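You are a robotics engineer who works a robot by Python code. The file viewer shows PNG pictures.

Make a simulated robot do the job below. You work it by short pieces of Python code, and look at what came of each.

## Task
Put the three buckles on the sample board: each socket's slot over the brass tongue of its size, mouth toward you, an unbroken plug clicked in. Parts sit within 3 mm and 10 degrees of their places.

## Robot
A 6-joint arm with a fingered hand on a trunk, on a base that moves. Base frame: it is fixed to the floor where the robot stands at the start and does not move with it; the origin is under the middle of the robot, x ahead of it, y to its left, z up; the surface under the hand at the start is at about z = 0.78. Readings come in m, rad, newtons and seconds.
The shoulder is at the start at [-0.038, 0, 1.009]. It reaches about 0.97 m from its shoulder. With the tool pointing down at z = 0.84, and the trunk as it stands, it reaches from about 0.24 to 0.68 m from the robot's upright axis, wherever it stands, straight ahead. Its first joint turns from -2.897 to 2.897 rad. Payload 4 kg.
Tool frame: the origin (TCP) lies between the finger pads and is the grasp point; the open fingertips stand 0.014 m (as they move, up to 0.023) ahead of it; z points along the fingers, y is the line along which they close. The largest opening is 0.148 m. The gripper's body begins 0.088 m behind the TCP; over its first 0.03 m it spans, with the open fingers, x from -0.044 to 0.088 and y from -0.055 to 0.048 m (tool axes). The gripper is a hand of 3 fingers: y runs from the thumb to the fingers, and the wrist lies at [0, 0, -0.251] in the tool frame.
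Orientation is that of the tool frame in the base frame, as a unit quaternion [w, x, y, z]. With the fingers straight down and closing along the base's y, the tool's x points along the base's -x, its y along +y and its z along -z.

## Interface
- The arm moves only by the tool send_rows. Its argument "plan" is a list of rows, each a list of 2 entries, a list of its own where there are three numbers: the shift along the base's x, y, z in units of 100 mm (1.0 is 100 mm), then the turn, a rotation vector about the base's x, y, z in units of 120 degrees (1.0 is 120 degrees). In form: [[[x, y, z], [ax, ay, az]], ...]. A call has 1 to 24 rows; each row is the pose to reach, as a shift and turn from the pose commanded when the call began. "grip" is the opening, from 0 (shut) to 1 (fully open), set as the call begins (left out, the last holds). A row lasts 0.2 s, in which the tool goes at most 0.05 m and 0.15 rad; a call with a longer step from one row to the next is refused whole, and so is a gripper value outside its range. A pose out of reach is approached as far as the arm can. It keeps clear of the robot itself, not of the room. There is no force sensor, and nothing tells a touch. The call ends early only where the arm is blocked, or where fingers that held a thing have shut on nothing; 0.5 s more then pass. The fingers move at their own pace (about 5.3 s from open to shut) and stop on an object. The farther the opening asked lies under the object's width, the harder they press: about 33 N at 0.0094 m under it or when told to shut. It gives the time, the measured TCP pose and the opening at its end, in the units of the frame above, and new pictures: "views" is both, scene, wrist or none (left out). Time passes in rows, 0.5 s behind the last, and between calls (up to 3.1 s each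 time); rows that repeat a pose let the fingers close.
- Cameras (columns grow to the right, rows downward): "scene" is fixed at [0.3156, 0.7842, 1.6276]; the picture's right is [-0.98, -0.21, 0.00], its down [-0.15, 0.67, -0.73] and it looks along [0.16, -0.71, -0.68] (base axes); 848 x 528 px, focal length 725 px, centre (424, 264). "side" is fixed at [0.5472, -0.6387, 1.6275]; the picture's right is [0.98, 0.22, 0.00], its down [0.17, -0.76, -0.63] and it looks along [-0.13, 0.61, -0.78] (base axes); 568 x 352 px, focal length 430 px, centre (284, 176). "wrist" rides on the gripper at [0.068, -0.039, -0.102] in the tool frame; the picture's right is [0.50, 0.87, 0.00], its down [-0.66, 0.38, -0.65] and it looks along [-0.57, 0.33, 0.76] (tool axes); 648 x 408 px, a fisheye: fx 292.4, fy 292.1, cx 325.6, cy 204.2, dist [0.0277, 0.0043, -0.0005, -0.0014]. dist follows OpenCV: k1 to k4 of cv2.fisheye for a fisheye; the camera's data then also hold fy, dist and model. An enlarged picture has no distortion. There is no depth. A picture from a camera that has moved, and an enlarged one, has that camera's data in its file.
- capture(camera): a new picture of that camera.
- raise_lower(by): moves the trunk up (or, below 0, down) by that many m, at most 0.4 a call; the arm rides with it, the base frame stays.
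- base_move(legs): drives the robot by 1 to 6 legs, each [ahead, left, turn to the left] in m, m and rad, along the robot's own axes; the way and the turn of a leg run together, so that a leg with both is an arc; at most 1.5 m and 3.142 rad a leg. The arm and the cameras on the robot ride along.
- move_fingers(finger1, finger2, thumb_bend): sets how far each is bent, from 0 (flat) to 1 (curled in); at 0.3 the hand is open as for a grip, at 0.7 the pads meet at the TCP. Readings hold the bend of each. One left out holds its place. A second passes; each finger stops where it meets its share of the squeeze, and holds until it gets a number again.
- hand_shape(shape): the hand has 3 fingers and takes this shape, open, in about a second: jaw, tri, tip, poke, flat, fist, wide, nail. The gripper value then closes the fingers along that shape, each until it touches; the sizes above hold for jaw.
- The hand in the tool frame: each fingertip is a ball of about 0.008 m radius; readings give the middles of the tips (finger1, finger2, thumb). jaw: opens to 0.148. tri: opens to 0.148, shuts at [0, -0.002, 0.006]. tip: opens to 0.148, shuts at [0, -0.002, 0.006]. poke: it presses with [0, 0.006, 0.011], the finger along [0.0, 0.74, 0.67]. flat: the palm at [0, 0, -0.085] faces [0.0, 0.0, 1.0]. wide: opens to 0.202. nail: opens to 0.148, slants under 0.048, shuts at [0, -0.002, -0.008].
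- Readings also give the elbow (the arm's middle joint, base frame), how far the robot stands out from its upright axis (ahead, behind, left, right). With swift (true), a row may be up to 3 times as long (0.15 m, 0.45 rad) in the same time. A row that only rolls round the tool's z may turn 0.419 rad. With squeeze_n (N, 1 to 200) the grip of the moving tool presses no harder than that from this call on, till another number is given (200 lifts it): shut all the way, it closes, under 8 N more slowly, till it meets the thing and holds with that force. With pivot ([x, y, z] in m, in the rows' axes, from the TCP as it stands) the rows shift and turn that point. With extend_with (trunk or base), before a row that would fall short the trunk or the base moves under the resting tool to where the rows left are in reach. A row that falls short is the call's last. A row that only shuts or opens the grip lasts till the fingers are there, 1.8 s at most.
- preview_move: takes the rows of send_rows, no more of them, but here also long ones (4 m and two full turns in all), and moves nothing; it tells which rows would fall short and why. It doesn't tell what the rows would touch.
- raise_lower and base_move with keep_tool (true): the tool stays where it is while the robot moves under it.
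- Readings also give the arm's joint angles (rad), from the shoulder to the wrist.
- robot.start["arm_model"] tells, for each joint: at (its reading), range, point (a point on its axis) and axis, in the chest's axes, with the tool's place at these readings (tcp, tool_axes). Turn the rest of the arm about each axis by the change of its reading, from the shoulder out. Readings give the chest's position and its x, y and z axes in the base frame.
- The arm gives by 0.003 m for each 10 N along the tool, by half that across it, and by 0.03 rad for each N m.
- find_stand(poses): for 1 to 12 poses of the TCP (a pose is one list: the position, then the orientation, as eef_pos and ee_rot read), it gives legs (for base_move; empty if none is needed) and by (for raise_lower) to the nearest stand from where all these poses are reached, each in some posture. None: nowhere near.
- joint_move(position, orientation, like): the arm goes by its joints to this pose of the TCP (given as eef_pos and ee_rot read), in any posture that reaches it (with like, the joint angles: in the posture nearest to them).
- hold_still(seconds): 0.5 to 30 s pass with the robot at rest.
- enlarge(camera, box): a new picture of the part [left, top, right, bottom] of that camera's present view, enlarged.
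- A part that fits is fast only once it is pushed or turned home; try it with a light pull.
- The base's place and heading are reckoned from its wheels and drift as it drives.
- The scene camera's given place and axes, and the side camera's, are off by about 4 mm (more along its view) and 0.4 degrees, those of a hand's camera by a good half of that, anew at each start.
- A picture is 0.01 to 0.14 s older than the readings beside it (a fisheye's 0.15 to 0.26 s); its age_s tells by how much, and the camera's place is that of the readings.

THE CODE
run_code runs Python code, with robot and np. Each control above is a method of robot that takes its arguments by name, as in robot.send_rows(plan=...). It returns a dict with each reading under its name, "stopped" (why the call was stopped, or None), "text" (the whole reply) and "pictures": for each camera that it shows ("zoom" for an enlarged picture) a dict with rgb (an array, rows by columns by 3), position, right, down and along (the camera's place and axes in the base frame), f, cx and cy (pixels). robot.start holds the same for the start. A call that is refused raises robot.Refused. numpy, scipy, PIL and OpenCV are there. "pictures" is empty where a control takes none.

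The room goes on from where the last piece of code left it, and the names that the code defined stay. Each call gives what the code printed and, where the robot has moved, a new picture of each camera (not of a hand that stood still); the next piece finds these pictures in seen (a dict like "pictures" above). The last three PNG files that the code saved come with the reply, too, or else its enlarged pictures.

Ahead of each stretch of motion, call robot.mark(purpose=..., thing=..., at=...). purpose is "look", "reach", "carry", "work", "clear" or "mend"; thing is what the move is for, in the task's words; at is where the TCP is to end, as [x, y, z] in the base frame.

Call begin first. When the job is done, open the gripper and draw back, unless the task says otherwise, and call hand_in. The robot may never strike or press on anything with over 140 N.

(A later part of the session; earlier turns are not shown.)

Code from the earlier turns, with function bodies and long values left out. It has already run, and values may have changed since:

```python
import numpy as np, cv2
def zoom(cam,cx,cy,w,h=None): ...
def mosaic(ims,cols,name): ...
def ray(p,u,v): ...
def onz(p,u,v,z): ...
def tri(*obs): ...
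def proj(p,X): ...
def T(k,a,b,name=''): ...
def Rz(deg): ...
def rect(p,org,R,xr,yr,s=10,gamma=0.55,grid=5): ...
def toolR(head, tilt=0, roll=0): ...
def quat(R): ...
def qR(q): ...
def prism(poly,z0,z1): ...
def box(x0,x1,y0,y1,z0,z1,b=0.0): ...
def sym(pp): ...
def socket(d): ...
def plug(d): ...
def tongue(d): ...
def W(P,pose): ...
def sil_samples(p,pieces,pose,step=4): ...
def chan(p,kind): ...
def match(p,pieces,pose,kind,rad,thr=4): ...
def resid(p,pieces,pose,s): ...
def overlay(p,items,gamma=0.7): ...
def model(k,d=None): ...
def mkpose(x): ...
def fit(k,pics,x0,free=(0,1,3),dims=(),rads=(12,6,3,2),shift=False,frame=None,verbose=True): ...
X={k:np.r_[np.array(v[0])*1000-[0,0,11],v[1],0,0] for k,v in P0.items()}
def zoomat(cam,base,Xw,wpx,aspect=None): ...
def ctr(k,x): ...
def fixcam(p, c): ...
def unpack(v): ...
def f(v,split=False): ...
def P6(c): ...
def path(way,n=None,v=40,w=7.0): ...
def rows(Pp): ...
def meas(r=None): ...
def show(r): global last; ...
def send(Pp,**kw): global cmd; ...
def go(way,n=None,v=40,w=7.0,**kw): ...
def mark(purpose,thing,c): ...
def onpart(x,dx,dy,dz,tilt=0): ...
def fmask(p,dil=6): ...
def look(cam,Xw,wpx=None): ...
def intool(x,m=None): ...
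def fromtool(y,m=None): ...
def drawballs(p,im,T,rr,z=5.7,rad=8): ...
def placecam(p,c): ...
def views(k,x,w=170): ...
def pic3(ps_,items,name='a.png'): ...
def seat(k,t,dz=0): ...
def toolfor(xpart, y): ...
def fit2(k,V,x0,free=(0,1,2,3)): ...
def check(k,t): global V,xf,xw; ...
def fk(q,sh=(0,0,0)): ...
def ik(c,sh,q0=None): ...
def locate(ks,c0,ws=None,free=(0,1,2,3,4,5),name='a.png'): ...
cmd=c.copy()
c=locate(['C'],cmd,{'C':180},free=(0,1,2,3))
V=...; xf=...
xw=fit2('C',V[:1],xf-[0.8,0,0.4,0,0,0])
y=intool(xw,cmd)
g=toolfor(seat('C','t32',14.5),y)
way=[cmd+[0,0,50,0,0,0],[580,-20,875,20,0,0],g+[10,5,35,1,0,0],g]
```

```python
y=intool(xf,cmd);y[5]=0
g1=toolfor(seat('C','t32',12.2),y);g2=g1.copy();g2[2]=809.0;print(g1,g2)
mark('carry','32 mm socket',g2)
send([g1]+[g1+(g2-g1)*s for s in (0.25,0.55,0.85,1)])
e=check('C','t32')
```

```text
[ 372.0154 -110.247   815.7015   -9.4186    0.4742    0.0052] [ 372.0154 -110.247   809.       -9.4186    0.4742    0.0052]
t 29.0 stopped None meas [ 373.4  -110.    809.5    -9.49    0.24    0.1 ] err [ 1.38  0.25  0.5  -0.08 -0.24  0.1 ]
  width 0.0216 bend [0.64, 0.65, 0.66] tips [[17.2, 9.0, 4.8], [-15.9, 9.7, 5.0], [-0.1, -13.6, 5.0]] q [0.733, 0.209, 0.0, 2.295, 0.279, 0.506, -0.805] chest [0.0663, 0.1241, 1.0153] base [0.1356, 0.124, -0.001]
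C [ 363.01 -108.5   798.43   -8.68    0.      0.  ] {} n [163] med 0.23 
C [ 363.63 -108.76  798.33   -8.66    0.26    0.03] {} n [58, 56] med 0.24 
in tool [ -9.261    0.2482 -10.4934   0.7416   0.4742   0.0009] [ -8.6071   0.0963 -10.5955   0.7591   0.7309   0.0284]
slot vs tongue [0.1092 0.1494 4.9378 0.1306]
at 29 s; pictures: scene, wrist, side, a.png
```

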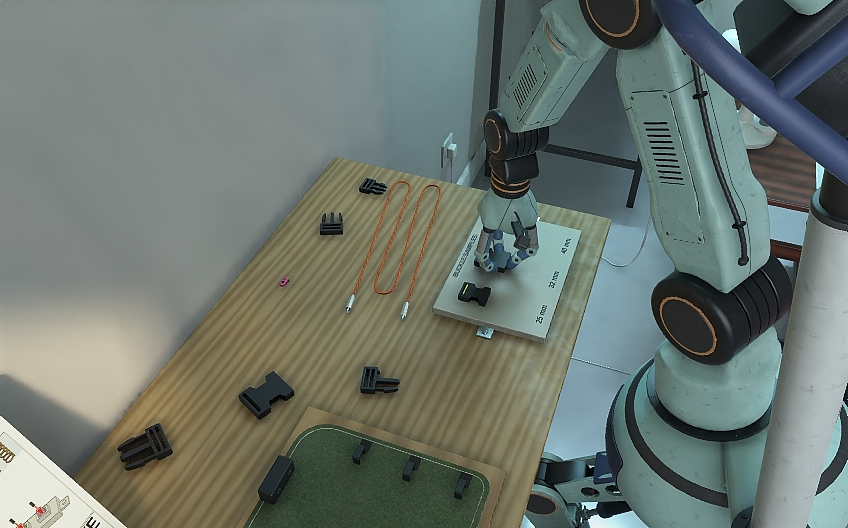

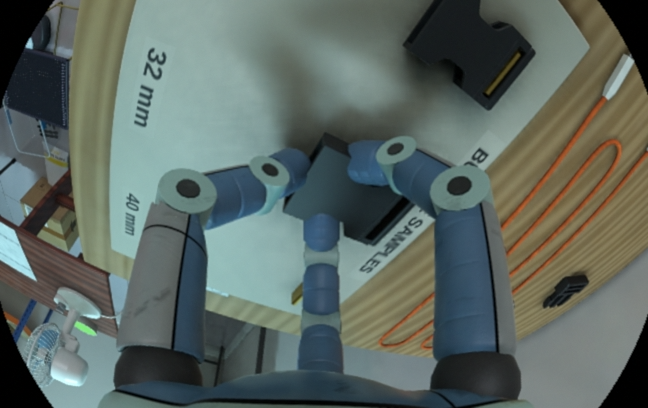

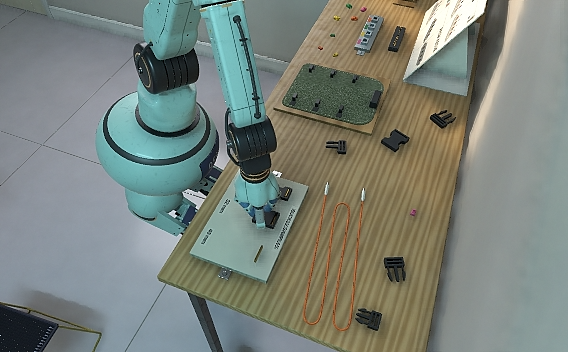

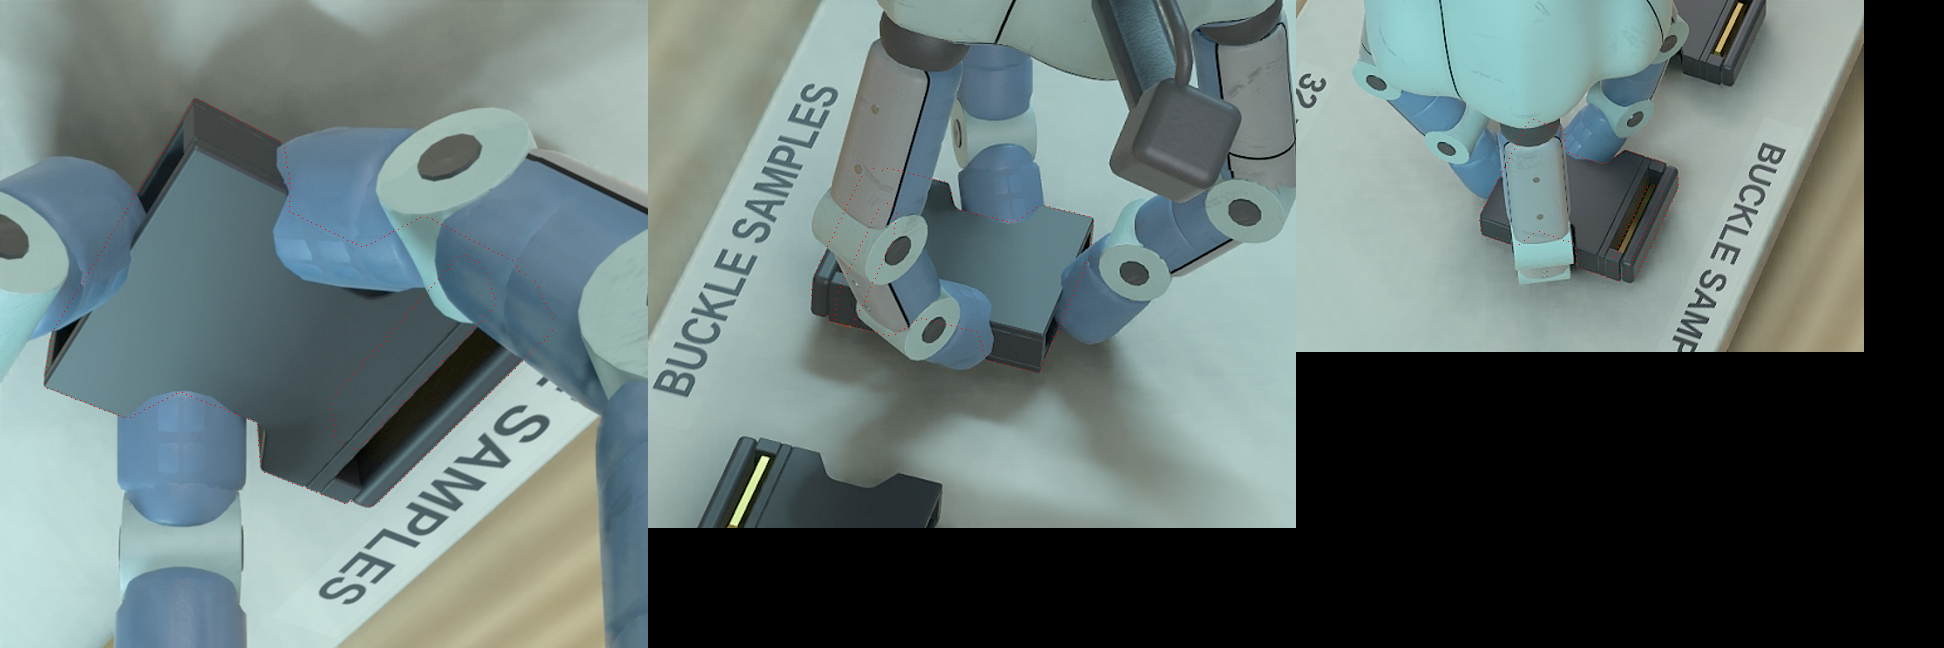

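```python
mark('clear','32 mm socket',cmd)
send([cmd],grip=0.32)
y=intool(seat('C','t32'),cmd);e=check('C','t32')
```

```text
t 30.4 stopped None meas [ 373.4  -109.9   809.6    -9.49    0.15    0.17] err [ 1.38  0.35  0.6  -0.08 -0.33  0.17]
  width 0.048 bend [0.57, 0.57, 0.58] tips [[28.0, 15.9, 4.7], [-27.5, 16.2, 5.8], [0.3, -30.7, 5.9]] q [0.733, 0.209, 0.0, 2.295, 0.279, 0.506, -0.805] chest [0.0663, 0.1241, 1.0153] base [0.1356, 0.124, -0.001]
C [ 362.47 -108.39  794.36   -8.81    0.      0.  ] {} n [258] med 0.24 
C [ 363.24 -108.65  793.57   -8.83    0.12   -0.46] {} n [83, 82] med 0.23 
in tool [ -9.8375   0.2698 -14.555    0.61     0.4742  -0.0002] [ -9.0405   0.1351 -15.3546   0.594    0.5979  -0.4587]
slot vs tongue [-0.2839  0.0551  0.2831 -0.0386]
at 30 s; pictures: scene, wrist, side, a.png
```

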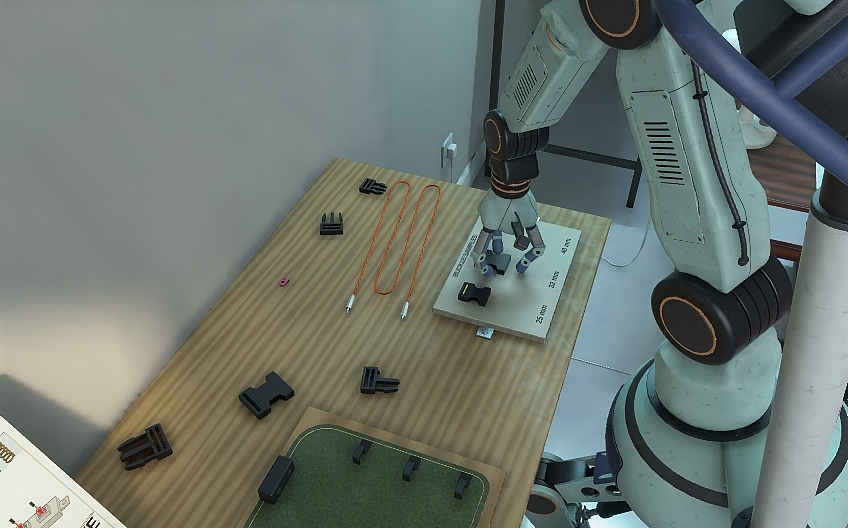

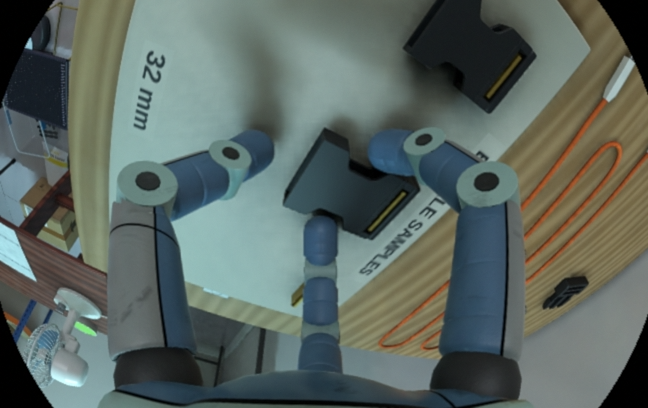

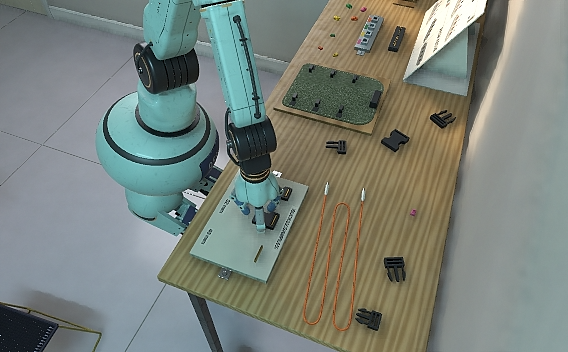

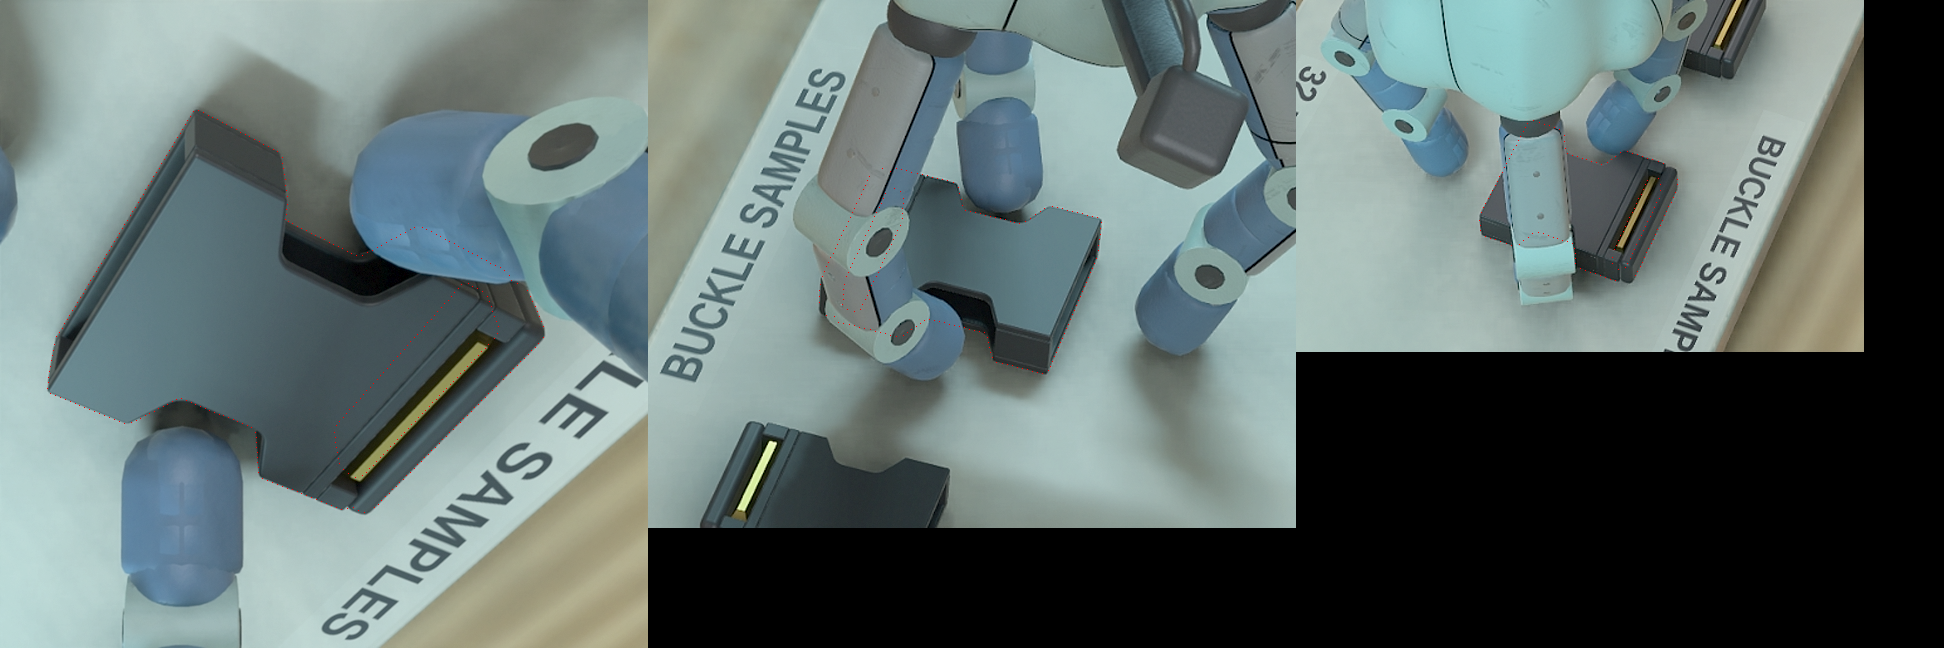

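```python
X['C']=xf.copy()
g=onpart(X['D'],10.8,0,16+20)
mark('reach','40 mm socket',onpart(X['D'],10.8,0,16))
way=[cmd+[0,0,55,0,0,0],[520,45,875,25,0,0],g+[-10,-10,40,-1,0,0],g]
go(way)
c=locate(['D'],cmd,{'D':170},free=(0,1,2,3))
```

```text
t 34.0 stopped None meas [656.2  198.9  815.8   56.39  -0.04  -0.25] err [-0.35 -1.71  0.33 -0.24 -0.04 -0.25]
  width 0.0478 bend [0.57, 0.57, 0.58] tips [[28.0, 15.9, 4.7], [-27.5, 15.8, 6.0], [0.3, -30.7, 5.9]] q [-0.14, 0.538, 0.0, 1.548, -0.038, 0.862, -0.824] chest [0.0662, 0.1241, 1.0153] base [0.1356, 0.124, -0.001]
hand [657.62 199.45 814.94  56.46   0.     0.  ] minus guess [ 1.07 -1.15 -0.54 -0.18  0.    0.  ] n [269] med 0.27
at 34 s; pictures: scene, wrist, side, a.png
```

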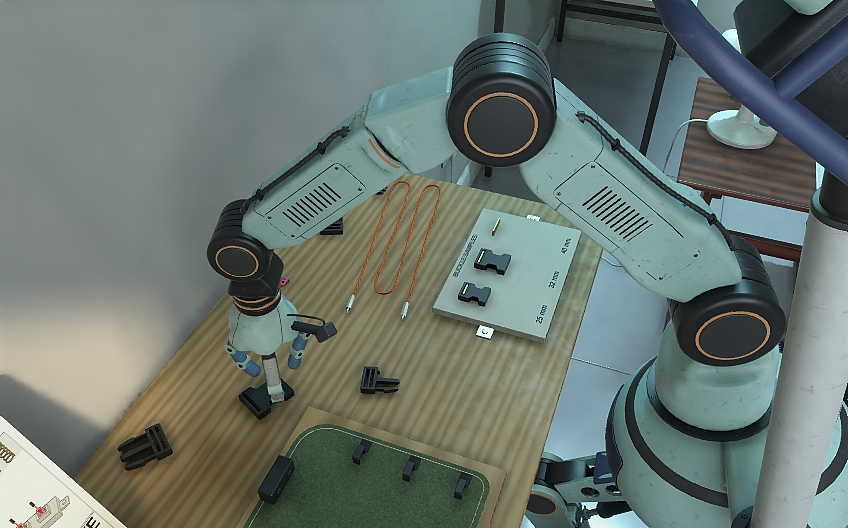

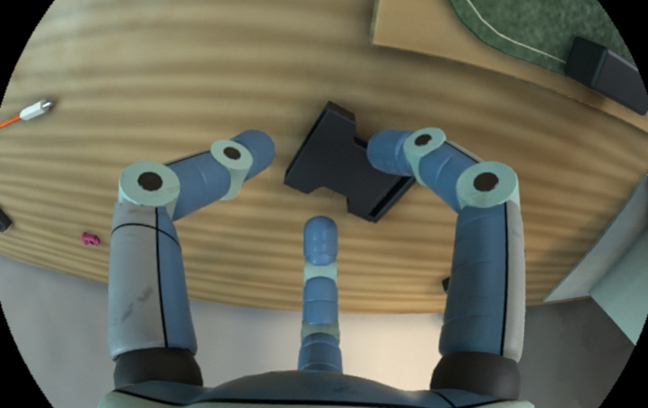

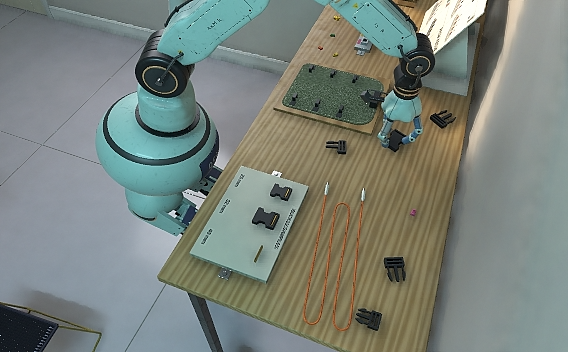

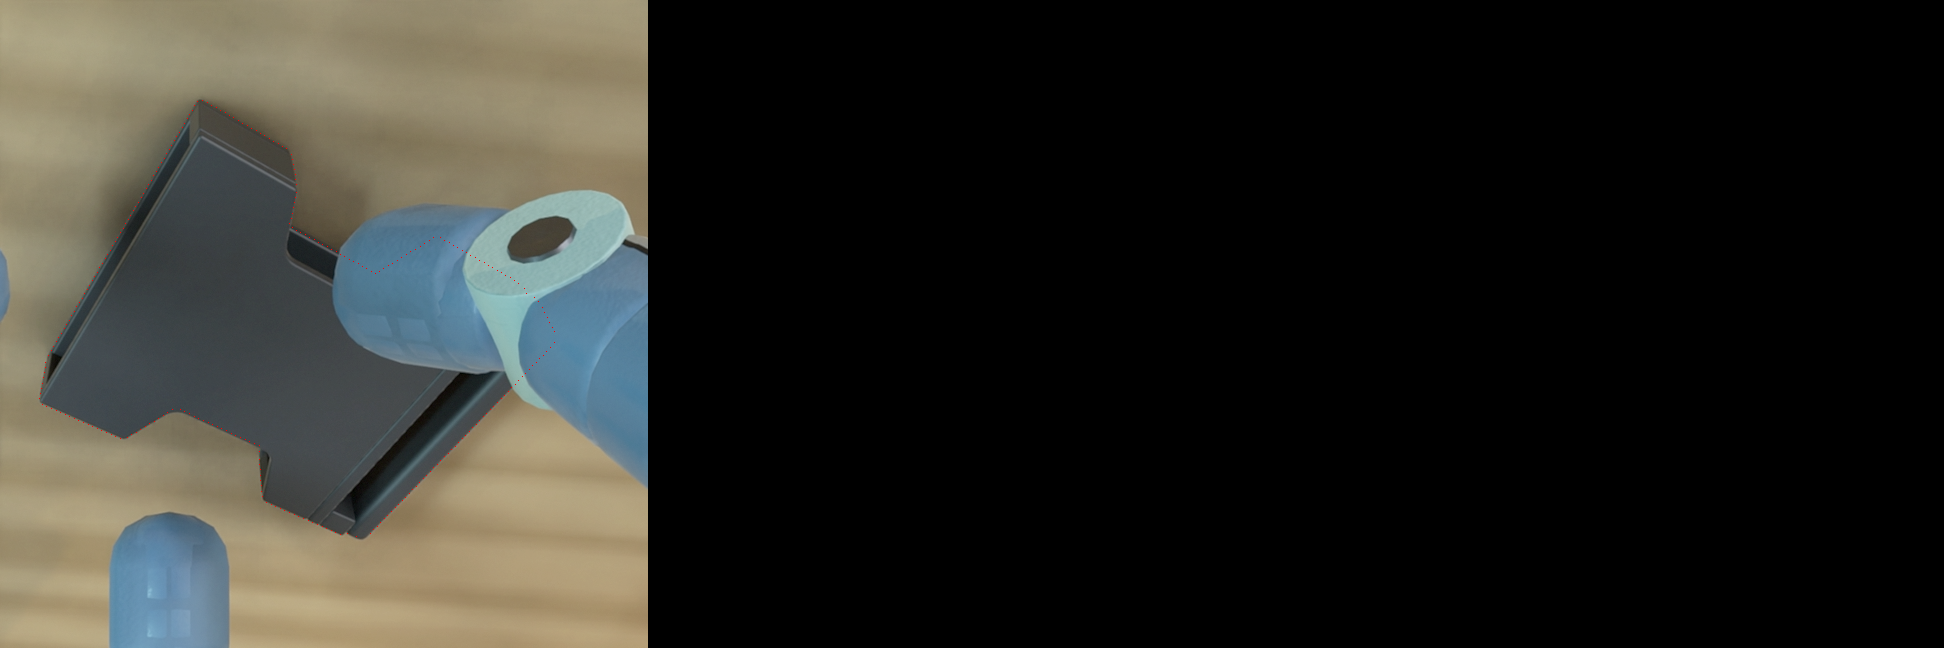

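```python
off_board=cmd-c   # shift of my bookkeeping made here
cmd=c.copy()
g=onpart(X['D'],10.8,0,16.0)
go([g],4)
c=locate(['D'],cmd,{'D':200},free=(0,1,2,3))
if abs(c-g)[:3].max()<1.3:
    send([cmd]*2,grip=0,squeeze_n=14)
    V=views('D',X['D'],210)
    xf=fit2('D',V[1:],X['D']+[0,0,3,0,0,0],(0,1,2,3,4,5));xw=fit2('D',V[:1],xf);y=intool(xw,cmd);print(y)
    pic3(V,[[(model('D'),mkpose(xw))],[(model('D'),mkpose(xf))]])
```

```text
t 35.1 stopped None meas [656.   200.1  796.9   57.01   0.07  -0.22] err [-0.55 -0.51  1.43  0.37  0.07 -0.22]
  width 0.0478 bend [0.57, 0.57, 0.58] tips [[28.0, 15.9, 4.7], [-27.5, 15.8, 6.0], [0.3, -30.7, 5.9]] q [-0.14, 0.569, 0.0, 1.557, -0.04, 0.824, -0.829] chest [0.0663, 0.1241, 1.0153] base [0.1356, 0.124, -0.001]
hand [656.9  201.26 795.27  56.93   0.     0.  ] minus guess [ 0.35  0.65 -0.2   0.3   0.    0.  ] n [224] med 0.26
t 36.9 stopped None meas [656.2  200.1  797.    57.01   0.07  -0.22] err [-0.35 -0.51  1.53  0.37  0.07 -0.22]
  width 0.0259 bend [0.63, 0.63, 0.64] tips [[19.8, 9.7, 4.6], [-18.0, 10.4, 4.4], [-0.2, -16.5, 4.1]] q [-0.14, 0.569, 0.0, 1.557, -0.04, 0.824, -0.829] chest [0.0663, 0.1241, 1.0153] base [0.1356, 0.124, -0.001]
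D [649.73 191.18 785.02  56.86   2.    -0.49] {} n [144, 65] med 0.46 
D [649.31 190.94 785.04  56.3    2.    -0.49] {} n [141] med 0.28 
[-12.0606   0.728  -10.4312  -0.3324   1.9993  -0.4907]
at 37 s; pictures: scene, wrist, side, a.png
```

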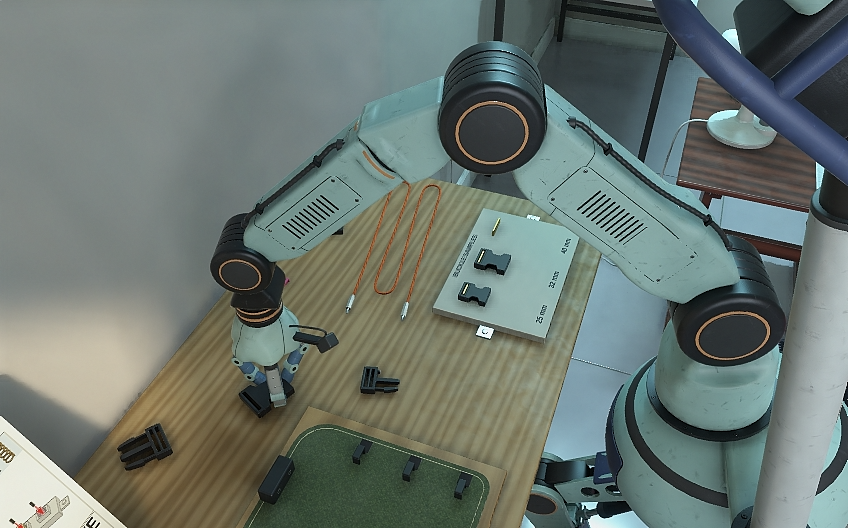

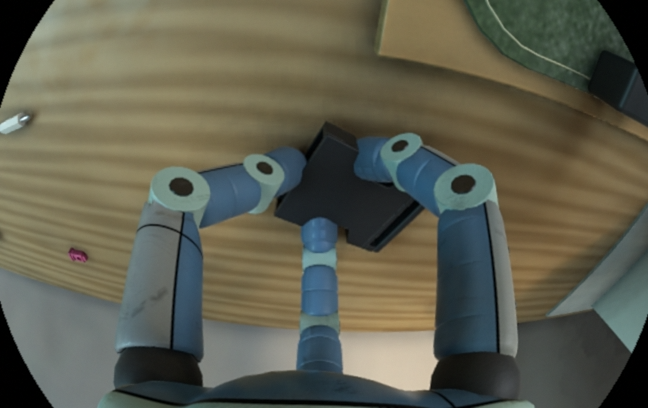

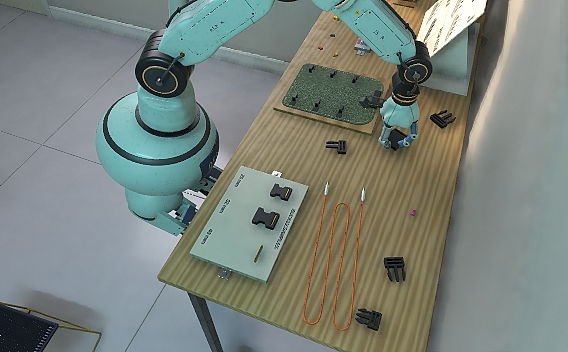

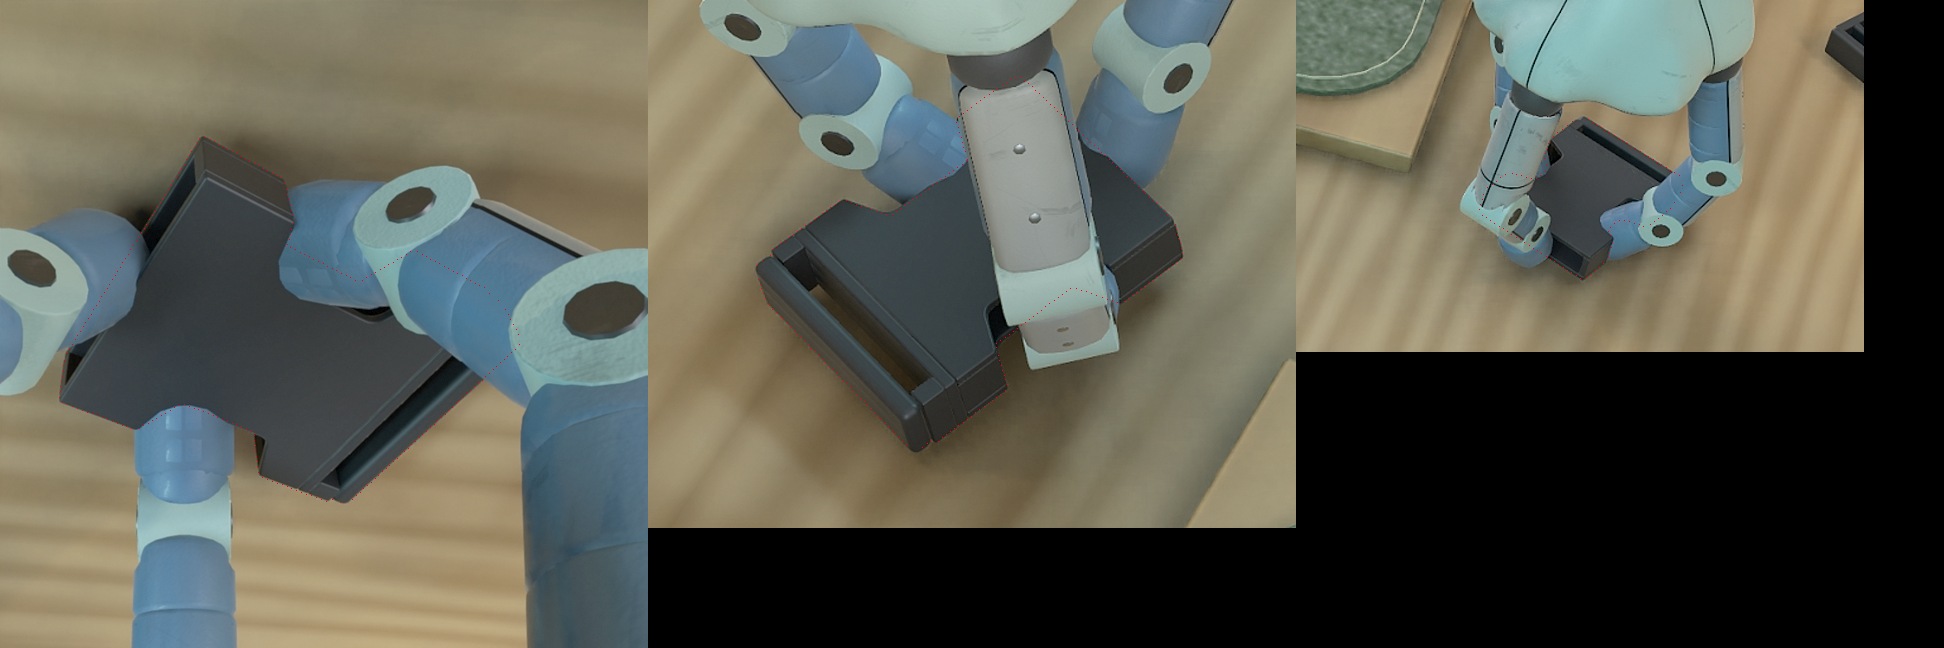

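```python
cmd=cmd+off_board*[1,1,1,0,0,0]
y[4]=1.0;y[5]=0
g=toolfor(seat('D','t40',15),y)
mark('carry','40 mm socket',toolfor(seat('D','t40',5),y))
way=[cmd+[0,0,55,0,0,0],[510,0,880,24,0,0],g+[8,10,45,1,0,0],g]
go(way)
e=check('D','t40')
```

```text
t 40.9 stopped None meas [ 352.   -200.6   819.2    -8.11    0.88    0.14] err [-0.93 -2.54  0.37  0.35 -0.12  0.15]
  width 0.025 bend [0.63, 0.63, 0.65] tips [[18.8, 11.1, 4.8], [-18.1, 10.2, 5.7], [0.0, -15.3, 3.5]] q [0.939, 0.3, 0.0, 2.131, 0.298, 0.607, -1.037] chest [0.0663, 0.1241, 1.0153] base [0.1356, 0.124, -0.001]
D [ 342.2  -196.33  806.57   -8.77    0.      0.  ] {} n [154] med 0.23 
D [ 341.85 -197.4   808.48   -8.4     1.69   -0.21] {} n [91, 79] med 0.25 
in tool [-11.0788   0.1345 -12.0697  -0.3115   1.       0.0004] [-11.2267  -0.9837 -10.1565   0.0613   2.6858  -0.2011]
slot vs tongue [ 0.8138 -1.3377 13.6684  0.3902]
at 41 s; pictures: scene, wrist, side, a.png
```

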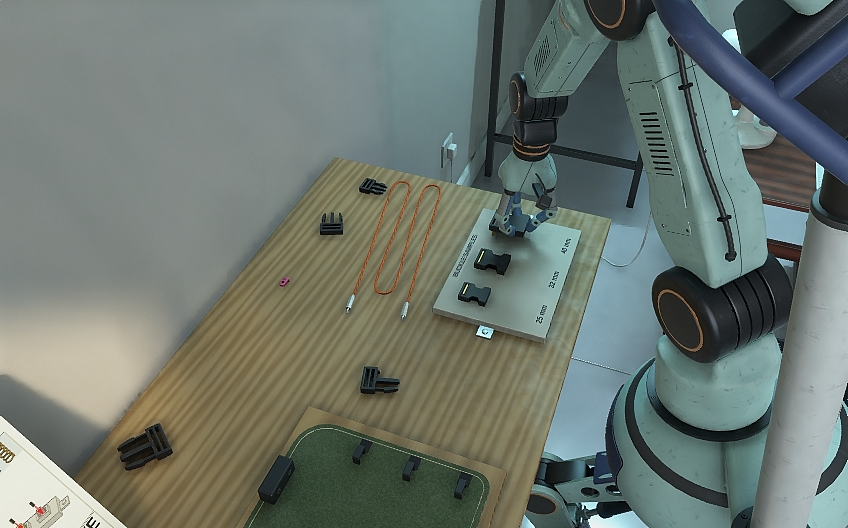

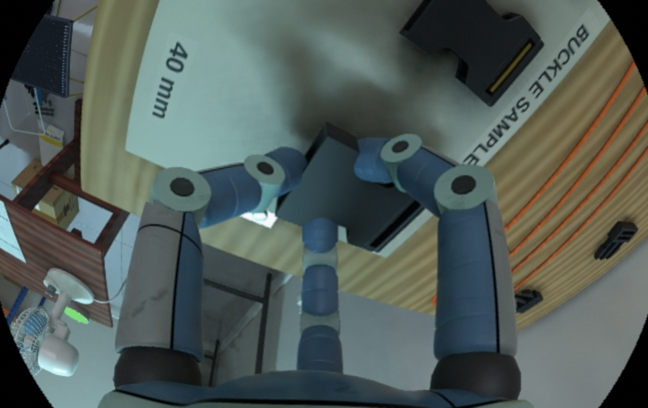

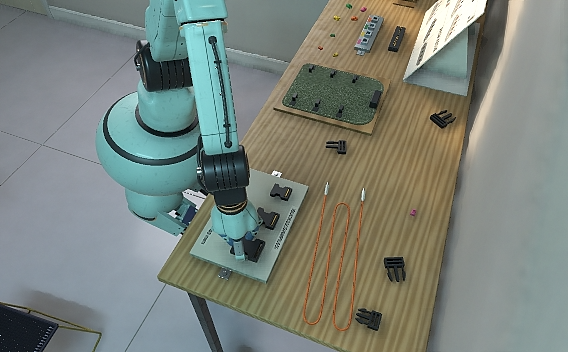

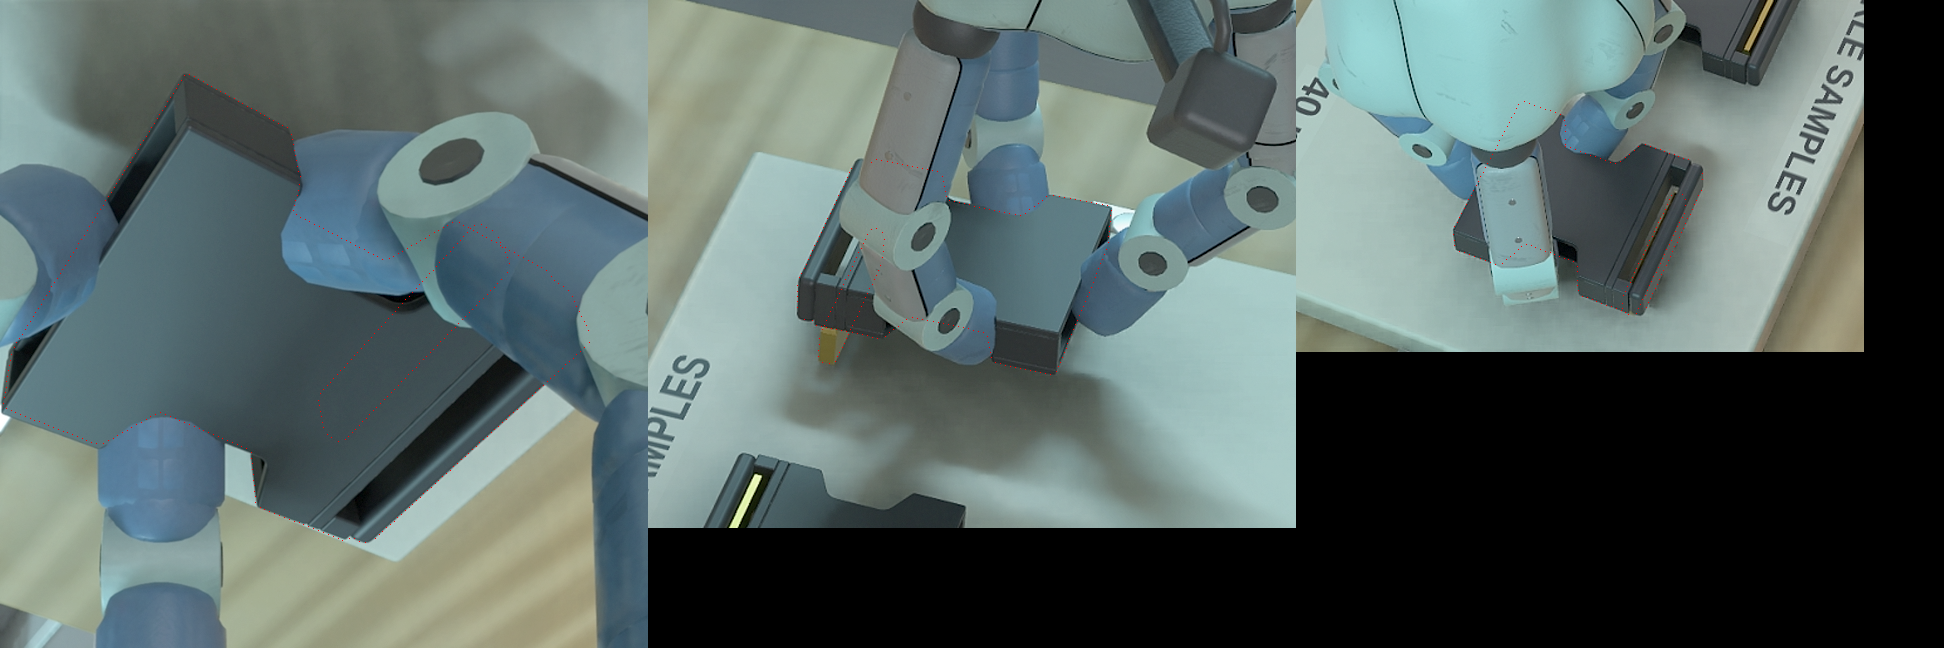

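```python
y=intool(xf,cmd);y[5]=0
s=seat('D','t40',13.8);s[4]=1.2
g1=toolfor(s,y);g2=g1.copy();g2[2]=809.3;print(g1,g2)
mark('carry','40 mm socket',g2)
send([g1]+[g1+(g2-g1)*s for s in (0.12,0.35,0.62,0.87,1)])
e=check('D','t40')
```

```text
[ 352.2658 -196.3051  817.4322   -8.8542    1.4858    0.0016] [ 352.2658 -196.3051  809.3      -8.8542    1.4858    0.0016]
t 42.3 stopped None meas [ 351.7  -197.3   810.     -8.76    1.48   -0.21] err [-0.57 -0.99  0.7   0.1  -0.01 -0.21]
  width 0.0254 bend [0.63, 0.63, 0.65] tips [[18.8, 11.1, 4.8], [-18.1, 10.2, 5.7], [0.0, -15.3, 3.5]] q [0.937, 0.312, 0.0, 2.152, 0.325, 0.565, -1.052] chest [0.0663, 0.1241, 1.0153] base [0.1356, 0.124, -0.001]
D [ 341.46 -193.7   798.93   -9.54    1.2     0.  ] {} n [145] med 0.17 
D [ 341.15 -195.58  799.29   -9.18    1.22   -0.47] {} n [88, 72] med 0.25 
in tool [-11.3437   0.915  -10.0832  -0.682    2.6857  -0.0193] [-11.3497  -0.9981  -9.7225  -0.3159   2.7033  -0.4835]
slot vs tongue [-0.148  -0.3986  4.9278 -0.3896]
at 42 s; pictures: scene, wrist, side, a.png
```

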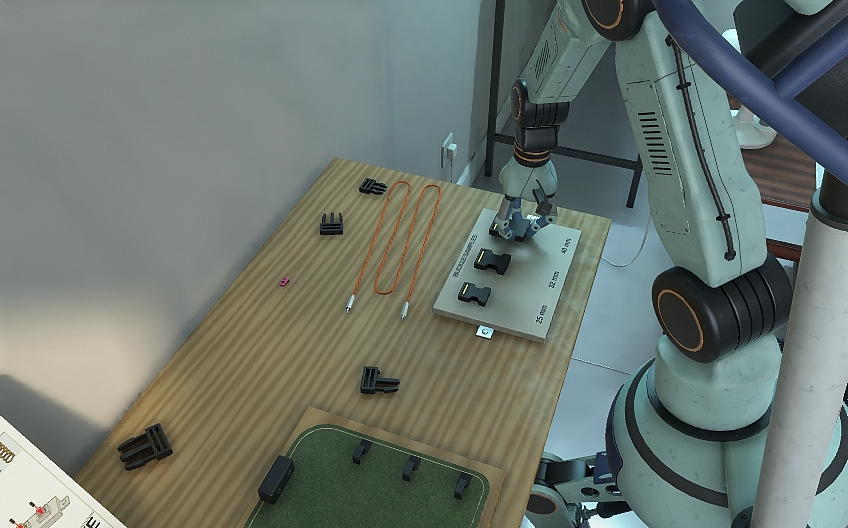

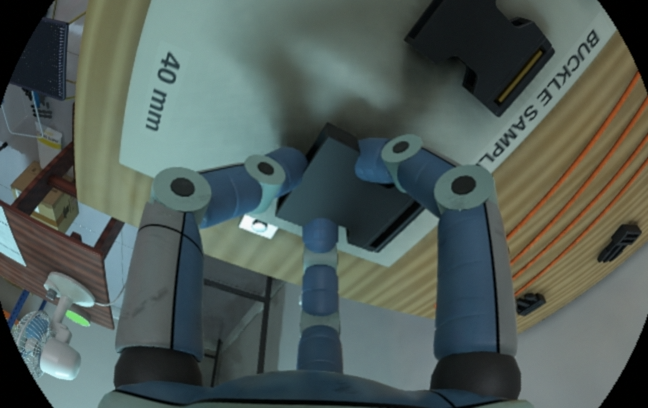

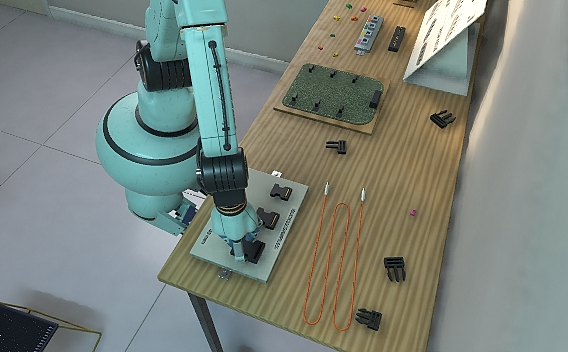

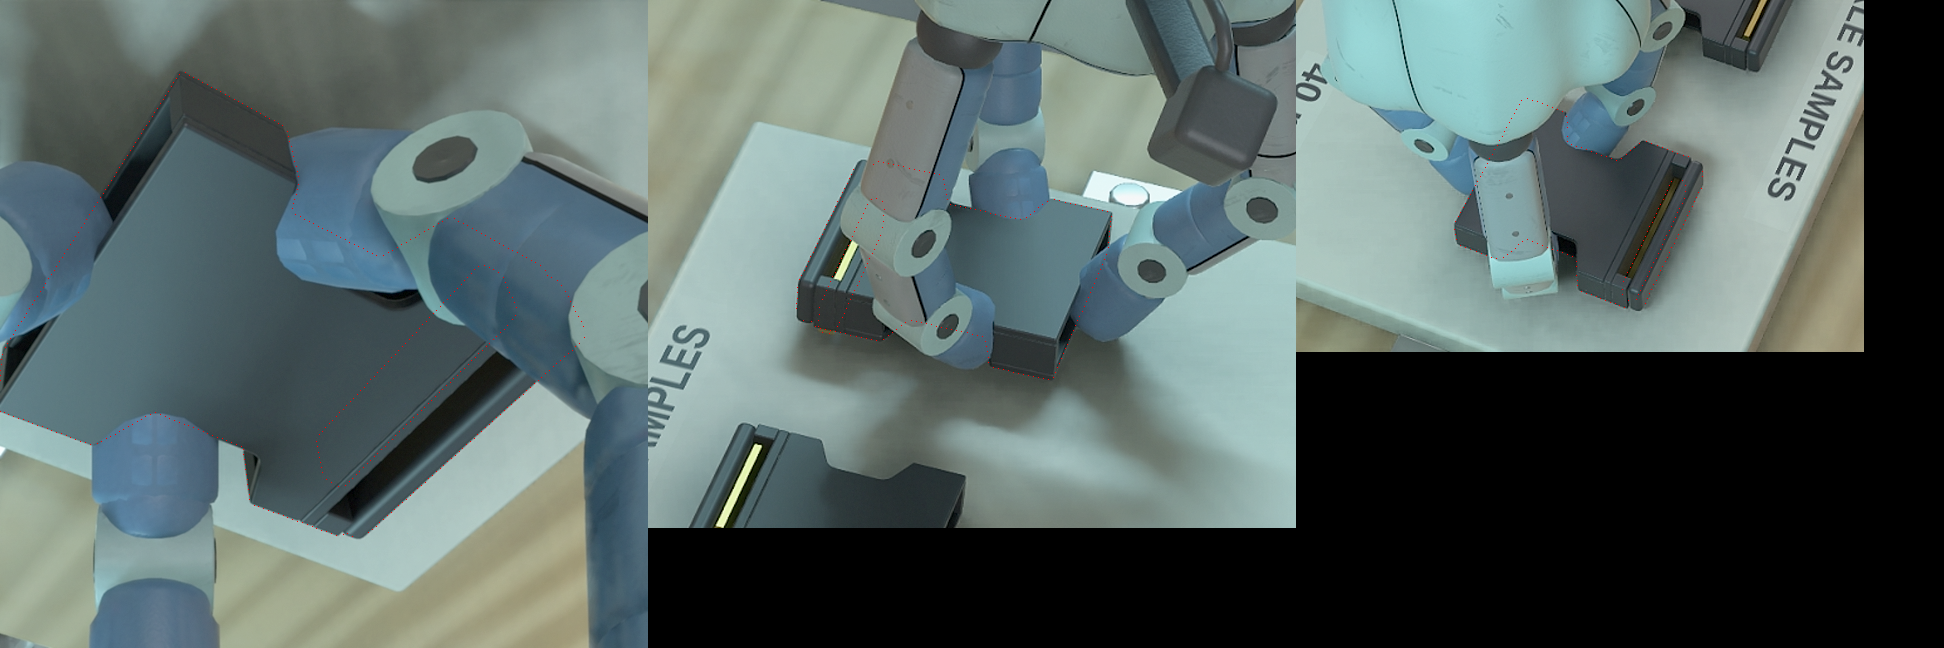

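```python
mark('clear','40 mm socket',cmd)
send([cmd],grip=0.39)
y=intool(seat('D','t40'),cmd);e=check('D','t40')
if abs(e[2])<1:
    X['D']=xf.copy()
    g=onpart(X['B'],-23.5,0,16+20)
    mark('reach','32 mm plug',onpart(X['B'],-23.5,0,16))
    go([cmd+[0,0,55,0,0,0],[520,-170,870,-42,0,0],g+[-12,0,40,1,0,0],g])
    c=locate(['B'],cmd,{'B':170},free=(0,1,2,3),name='b.png')
```

```text
t 43.6 stopped None meas [ 351.7  -197.2   810.4    -8.76    1.48   -0.21] err [-0.57 -0.89  1.1   0.1  -0.01 -0.21]
  width 0.0584 bend [0.54, 0.54, 0.54] tips [[32.1, 19.4, 5.8], [-33.5, 19.5, 5.5], [-0.7, -36.5, 5.5]] q [0.937, 0.311, 0.0, 2.152, 0.325, 0.565, -1.052] chest [0.0663, 0.1241, 1.0153] base [0.1356, 0.124, -0.001]
D [ 341.09 -193.31  793.68   -9.35    0.      0.  ] {} n [248] med 0.22 
D [ 341.02 -195.21  793.36   -9.18    0.03    0.62] {} n [103, 110] med 0.45 
in tool [-11.9057   1.2433 -15.3123  -0.4938   1.4857  -0.0144] [-11.6942  -0.6531 -15.6424  -0.3462   1.519    0.6089]
slot vs tongue [-0.3261 -0.0451  0.1398 -0.3916]
t 46.7 stopped None meas [ 680.7  -140.9   813.9   -74.71   -0.13   -0.1 ] err [-1.96  0.02 -1.57  0.35 -0.13 -0.1 ]
  width 0.0578 bend [0.54, 0.54, 0.54] tips [[32.1, 19.4, 5.8], [-31.9, 18.6, 6.6], [-0.7, -36.5, 5.5]] q [0.438, 0.759, 0.0, 1.145, 0.094, 1.066, 0.824] chest [0.0663, 0.124, 1.0153] base [0.1356, 0.124, -0.001]
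hand [ 683.85 -143.2   813.52  -81.48    0.      0.  ] minus guess [ 1.2  -2.29 -1.95 -6.42  0.    0.  ] n [92] med 0.99
at 47 s; pictures: scene, wrist, side, a.png, b.png
```

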